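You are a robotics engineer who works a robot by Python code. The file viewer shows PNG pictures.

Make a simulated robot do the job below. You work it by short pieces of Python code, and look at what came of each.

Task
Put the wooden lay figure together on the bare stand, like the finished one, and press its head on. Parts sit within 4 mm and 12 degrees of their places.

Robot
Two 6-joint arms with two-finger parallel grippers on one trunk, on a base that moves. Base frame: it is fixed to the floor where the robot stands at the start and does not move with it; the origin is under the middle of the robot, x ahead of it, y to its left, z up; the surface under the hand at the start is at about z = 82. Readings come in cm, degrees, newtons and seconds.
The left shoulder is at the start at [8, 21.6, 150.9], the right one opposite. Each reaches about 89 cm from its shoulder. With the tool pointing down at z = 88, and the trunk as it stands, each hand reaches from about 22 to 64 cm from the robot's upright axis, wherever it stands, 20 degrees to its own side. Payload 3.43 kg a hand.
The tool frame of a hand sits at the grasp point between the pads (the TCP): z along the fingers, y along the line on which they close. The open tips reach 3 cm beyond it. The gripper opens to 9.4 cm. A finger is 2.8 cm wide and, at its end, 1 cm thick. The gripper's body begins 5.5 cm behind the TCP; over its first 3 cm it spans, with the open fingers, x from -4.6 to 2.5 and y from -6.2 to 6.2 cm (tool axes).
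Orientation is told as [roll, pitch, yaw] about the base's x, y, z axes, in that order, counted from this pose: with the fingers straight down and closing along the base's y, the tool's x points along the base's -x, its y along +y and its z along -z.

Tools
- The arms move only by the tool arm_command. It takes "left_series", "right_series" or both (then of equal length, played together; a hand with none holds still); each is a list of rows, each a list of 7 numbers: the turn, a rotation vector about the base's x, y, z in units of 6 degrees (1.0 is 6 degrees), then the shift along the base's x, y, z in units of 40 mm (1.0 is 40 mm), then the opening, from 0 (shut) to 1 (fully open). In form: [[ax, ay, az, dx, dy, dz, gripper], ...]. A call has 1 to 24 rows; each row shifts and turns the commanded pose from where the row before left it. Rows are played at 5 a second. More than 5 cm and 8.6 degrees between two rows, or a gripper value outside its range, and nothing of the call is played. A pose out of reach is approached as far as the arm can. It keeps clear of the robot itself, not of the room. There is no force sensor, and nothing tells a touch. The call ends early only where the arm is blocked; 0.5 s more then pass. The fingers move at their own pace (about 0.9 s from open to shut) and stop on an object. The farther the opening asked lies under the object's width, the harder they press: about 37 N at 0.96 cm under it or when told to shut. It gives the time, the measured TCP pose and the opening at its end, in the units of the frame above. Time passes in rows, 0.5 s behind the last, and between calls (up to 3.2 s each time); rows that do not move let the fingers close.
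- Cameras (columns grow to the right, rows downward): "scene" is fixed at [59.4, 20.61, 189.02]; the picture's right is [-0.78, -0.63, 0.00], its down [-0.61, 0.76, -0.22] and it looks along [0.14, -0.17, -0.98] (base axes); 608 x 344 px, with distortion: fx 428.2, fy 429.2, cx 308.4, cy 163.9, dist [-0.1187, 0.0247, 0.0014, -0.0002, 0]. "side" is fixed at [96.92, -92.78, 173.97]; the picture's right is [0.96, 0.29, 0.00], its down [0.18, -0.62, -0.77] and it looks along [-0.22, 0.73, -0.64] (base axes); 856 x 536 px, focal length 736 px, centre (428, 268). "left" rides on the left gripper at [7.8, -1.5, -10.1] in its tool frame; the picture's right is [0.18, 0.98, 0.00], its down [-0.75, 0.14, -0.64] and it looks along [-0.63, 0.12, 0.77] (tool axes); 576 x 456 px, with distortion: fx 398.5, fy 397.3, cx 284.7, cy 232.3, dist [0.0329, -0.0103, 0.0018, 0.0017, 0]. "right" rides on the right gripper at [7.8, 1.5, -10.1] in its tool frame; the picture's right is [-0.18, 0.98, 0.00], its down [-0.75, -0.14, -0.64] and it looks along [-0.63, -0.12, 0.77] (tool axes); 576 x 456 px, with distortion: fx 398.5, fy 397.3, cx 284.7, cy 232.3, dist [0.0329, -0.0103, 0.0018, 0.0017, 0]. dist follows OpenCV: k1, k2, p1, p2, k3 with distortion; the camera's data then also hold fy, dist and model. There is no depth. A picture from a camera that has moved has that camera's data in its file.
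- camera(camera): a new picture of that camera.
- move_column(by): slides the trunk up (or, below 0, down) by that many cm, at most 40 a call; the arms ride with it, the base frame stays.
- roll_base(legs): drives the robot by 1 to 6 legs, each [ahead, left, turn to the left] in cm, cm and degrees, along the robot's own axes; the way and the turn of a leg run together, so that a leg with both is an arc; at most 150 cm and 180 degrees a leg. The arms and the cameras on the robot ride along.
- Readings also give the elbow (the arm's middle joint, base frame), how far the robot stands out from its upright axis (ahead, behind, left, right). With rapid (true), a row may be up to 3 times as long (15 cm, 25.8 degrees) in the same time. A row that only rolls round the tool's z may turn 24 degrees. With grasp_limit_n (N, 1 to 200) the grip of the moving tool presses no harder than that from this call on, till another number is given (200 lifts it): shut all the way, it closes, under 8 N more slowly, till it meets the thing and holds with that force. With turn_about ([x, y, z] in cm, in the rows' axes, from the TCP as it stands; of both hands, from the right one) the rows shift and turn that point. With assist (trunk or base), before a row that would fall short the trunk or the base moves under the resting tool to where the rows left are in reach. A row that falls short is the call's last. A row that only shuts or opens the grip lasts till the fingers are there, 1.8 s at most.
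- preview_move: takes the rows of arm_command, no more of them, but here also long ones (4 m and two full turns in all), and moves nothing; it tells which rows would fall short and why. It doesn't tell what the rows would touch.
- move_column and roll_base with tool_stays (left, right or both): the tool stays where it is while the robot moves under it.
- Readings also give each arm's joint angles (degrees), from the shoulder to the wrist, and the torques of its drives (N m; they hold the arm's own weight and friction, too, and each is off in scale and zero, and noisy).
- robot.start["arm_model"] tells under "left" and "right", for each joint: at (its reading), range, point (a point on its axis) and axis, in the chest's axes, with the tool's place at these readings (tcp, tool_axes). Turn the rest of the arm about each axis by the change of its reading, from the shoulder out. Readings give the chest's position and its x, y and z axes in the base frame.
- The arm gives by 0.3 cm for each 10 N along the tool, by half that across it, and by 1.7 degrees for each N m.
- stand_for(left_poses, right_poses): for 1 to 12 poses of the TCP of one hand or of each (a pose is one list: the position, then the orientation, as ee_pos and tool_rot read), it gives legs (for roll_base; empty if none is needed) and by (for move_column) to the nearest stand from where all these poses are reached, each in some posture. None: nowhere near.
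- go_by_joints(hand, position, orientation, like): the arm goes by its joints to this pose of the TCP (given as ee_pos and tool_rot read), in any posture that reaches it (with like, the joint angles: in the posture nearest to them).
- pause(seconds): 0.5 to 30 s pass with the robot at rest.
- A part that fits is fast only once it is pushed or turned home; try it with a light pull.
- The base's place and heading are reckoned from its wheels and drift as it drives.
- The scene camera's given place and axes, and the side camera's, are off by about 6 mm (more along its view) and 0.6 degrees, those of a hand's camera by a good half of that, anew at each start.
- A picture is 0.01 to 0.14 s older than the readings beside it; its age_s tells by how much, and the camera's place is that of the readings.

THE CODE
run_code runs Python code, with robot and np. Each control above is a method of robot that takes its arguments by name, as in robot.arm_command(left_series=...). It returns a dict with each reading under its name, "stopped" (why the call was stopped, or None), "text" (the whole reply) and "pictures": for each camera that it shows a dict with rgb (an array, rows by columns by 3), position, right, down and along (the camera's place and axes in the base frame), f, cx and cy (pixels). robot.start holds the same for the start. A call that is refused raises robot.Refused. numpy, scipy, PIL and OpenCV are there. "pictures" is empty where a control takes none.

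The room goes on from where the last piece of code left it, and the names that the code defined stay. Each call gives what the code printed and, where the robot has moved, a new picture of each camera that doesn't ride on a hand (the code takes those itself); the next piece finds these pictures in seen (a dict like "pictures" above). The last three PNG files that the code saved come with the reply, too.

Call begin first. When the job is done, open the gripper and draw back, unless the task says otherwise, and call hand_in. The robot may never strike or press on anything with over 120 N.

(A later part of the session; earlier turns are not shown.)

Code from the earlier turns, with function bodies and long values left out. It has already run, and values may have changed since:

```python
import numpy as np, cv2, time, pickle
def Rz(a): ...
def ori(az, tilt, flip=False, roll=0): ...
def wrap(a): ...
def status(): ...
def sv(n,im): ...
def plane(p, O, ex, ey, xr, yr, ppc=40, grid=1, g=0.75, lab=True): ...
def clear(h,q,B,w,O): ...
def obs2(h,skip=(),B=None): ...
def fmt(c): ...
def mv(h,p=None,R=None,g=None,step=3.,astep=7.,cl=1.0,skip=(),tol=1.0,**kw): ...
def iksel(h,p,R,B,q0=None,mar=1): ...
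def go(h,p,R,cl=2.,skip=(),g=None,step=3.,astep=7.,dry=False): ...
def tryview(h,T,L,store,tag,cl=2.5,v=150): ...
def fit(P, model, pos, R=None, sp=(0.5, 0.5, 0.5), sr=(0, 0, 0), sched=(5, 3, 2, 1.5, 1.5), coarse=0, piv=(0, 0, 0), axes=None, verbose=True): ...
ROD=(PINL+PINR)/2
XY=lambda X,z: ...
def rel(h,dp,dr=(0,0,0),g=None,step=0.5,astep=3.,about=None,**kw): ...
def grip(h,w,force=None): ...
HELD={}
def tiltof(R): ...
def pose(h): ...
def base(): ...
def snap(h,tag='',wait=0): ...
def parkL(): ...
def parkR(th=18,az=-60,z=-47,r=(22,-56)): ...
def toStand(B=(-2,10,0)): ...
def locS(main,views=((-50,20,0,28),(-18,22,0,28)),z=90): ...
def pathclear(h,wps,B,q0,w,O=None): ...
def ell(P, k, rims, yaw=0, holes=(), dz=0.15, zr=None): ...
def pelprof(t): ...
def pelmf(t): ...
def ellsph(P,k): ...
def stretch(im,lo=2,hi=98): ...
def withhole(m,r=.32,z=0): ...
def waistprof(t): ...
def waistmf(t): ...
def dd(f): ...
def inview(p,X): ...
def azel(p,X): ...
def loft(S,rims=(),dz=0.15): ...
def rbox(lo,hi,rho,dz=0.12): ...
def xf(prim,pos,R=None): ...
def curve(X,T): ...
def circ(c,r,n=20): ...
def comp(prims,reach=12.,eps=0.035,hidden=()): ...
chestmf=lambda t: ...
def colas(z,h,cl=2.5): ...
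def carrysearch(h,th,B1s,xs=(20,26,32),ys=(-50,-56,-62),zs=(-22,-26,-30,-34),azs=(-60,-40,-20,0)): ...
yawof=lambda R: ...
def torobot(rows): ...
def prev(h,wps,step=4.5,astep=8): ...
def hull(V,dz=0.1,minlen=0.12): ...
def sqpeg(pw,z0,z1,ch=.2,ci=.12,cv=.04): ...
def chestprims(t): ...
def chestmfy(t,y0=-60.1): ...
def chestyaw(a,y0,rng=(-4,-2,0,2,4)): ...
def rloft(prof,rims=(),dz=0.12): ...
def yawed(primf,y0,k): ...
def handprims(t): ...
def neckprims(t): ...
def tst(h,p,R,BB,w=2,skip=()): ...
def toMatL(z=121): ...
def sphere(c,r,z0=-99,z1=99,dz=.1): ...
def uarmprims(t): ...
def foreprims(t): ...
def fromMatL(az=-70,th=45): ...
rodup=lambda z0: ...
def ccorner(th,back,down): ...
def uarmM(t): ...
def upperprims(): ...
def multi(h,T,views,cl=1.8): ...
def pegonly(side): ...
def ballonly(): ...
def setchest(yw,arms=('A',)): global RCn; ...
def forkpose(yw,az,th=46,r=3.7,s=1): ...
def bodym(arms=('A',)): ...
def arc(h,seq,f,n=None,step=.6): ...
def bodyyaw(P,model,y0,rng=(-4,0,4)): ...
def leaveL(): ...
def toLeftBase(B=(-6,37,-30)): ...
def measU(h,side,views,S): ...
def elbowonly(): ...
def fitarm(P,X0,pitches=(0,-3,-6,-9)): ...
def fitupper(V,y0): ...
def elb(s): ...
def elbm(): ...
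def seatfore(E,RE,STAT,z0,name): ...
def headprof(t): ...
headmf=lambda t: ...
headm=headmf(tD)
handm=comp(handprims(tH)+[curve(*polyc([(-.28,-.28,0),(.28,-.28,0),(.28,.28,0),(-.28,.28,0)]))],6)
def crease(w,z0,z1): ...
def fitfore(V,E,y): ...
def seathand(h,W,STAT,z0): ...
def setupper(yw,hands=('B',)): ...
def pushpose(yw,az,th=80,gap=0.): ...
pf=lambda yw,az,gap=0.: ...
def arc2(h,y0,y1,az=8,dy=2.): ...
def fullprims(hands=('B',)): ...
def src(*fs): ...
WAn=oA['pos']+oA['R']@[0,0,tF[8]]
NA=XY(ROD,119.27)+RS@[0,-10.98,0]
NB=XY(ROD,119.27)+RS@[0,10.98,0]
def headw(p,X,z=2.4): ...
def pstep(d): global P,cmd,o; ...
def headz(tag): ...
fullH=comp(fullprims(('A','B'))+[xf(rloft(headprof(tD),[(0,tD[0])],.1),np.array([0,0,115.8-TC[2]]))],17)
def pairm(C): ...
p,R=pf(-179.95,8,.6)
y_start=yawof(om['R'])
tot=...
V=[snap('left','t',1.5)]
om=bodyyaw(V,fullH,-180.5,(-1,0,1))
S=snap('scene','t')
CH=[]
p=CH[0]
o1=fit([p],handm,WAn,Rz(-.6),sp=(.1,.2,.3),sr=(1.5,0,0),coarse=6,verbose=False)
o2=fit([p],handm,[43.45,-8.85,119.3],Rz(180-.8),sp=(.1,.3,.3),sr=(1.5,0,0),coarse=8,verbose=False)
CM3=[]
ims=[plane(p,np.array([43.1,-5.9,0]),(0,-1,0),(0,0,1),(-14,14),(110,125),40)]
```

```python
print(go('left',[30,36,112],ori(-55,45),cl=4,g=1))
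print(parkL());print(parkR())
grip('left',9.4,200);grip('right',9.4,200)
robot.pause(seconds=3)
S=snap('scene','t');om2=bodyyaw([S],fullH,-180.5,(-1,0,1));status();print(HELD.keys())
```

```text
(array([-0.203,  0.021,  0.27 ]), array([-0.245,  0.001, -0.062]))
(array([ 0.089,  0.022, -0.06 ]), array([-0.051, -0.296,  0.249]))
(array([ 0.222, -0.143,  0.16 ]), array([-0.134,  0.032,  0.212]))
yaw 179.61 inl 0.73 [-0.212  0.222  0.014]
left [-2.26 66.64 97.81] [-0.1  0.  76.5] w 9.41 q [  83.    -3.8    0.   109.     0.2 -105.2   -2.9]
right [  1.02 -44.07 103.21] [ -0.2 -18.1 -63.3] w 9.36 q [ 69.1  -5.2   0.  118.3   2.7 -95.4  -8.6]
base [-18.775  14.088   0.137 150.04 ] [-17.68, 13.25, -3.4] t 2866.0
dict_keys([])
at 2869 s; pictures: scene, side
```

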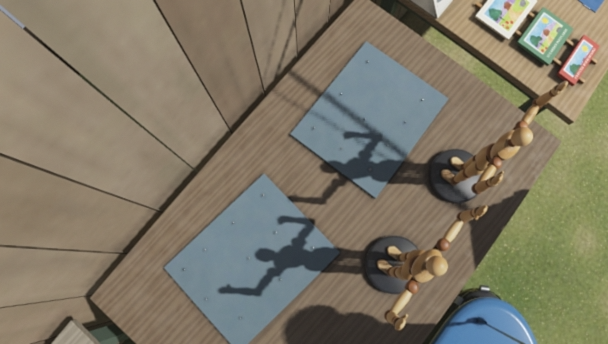

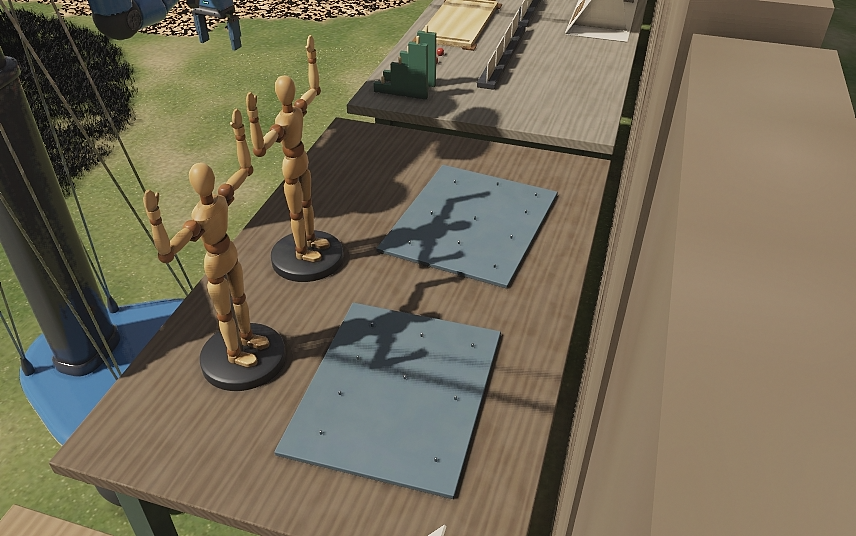

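Request:
hand_in()

```text
Handed in.
```

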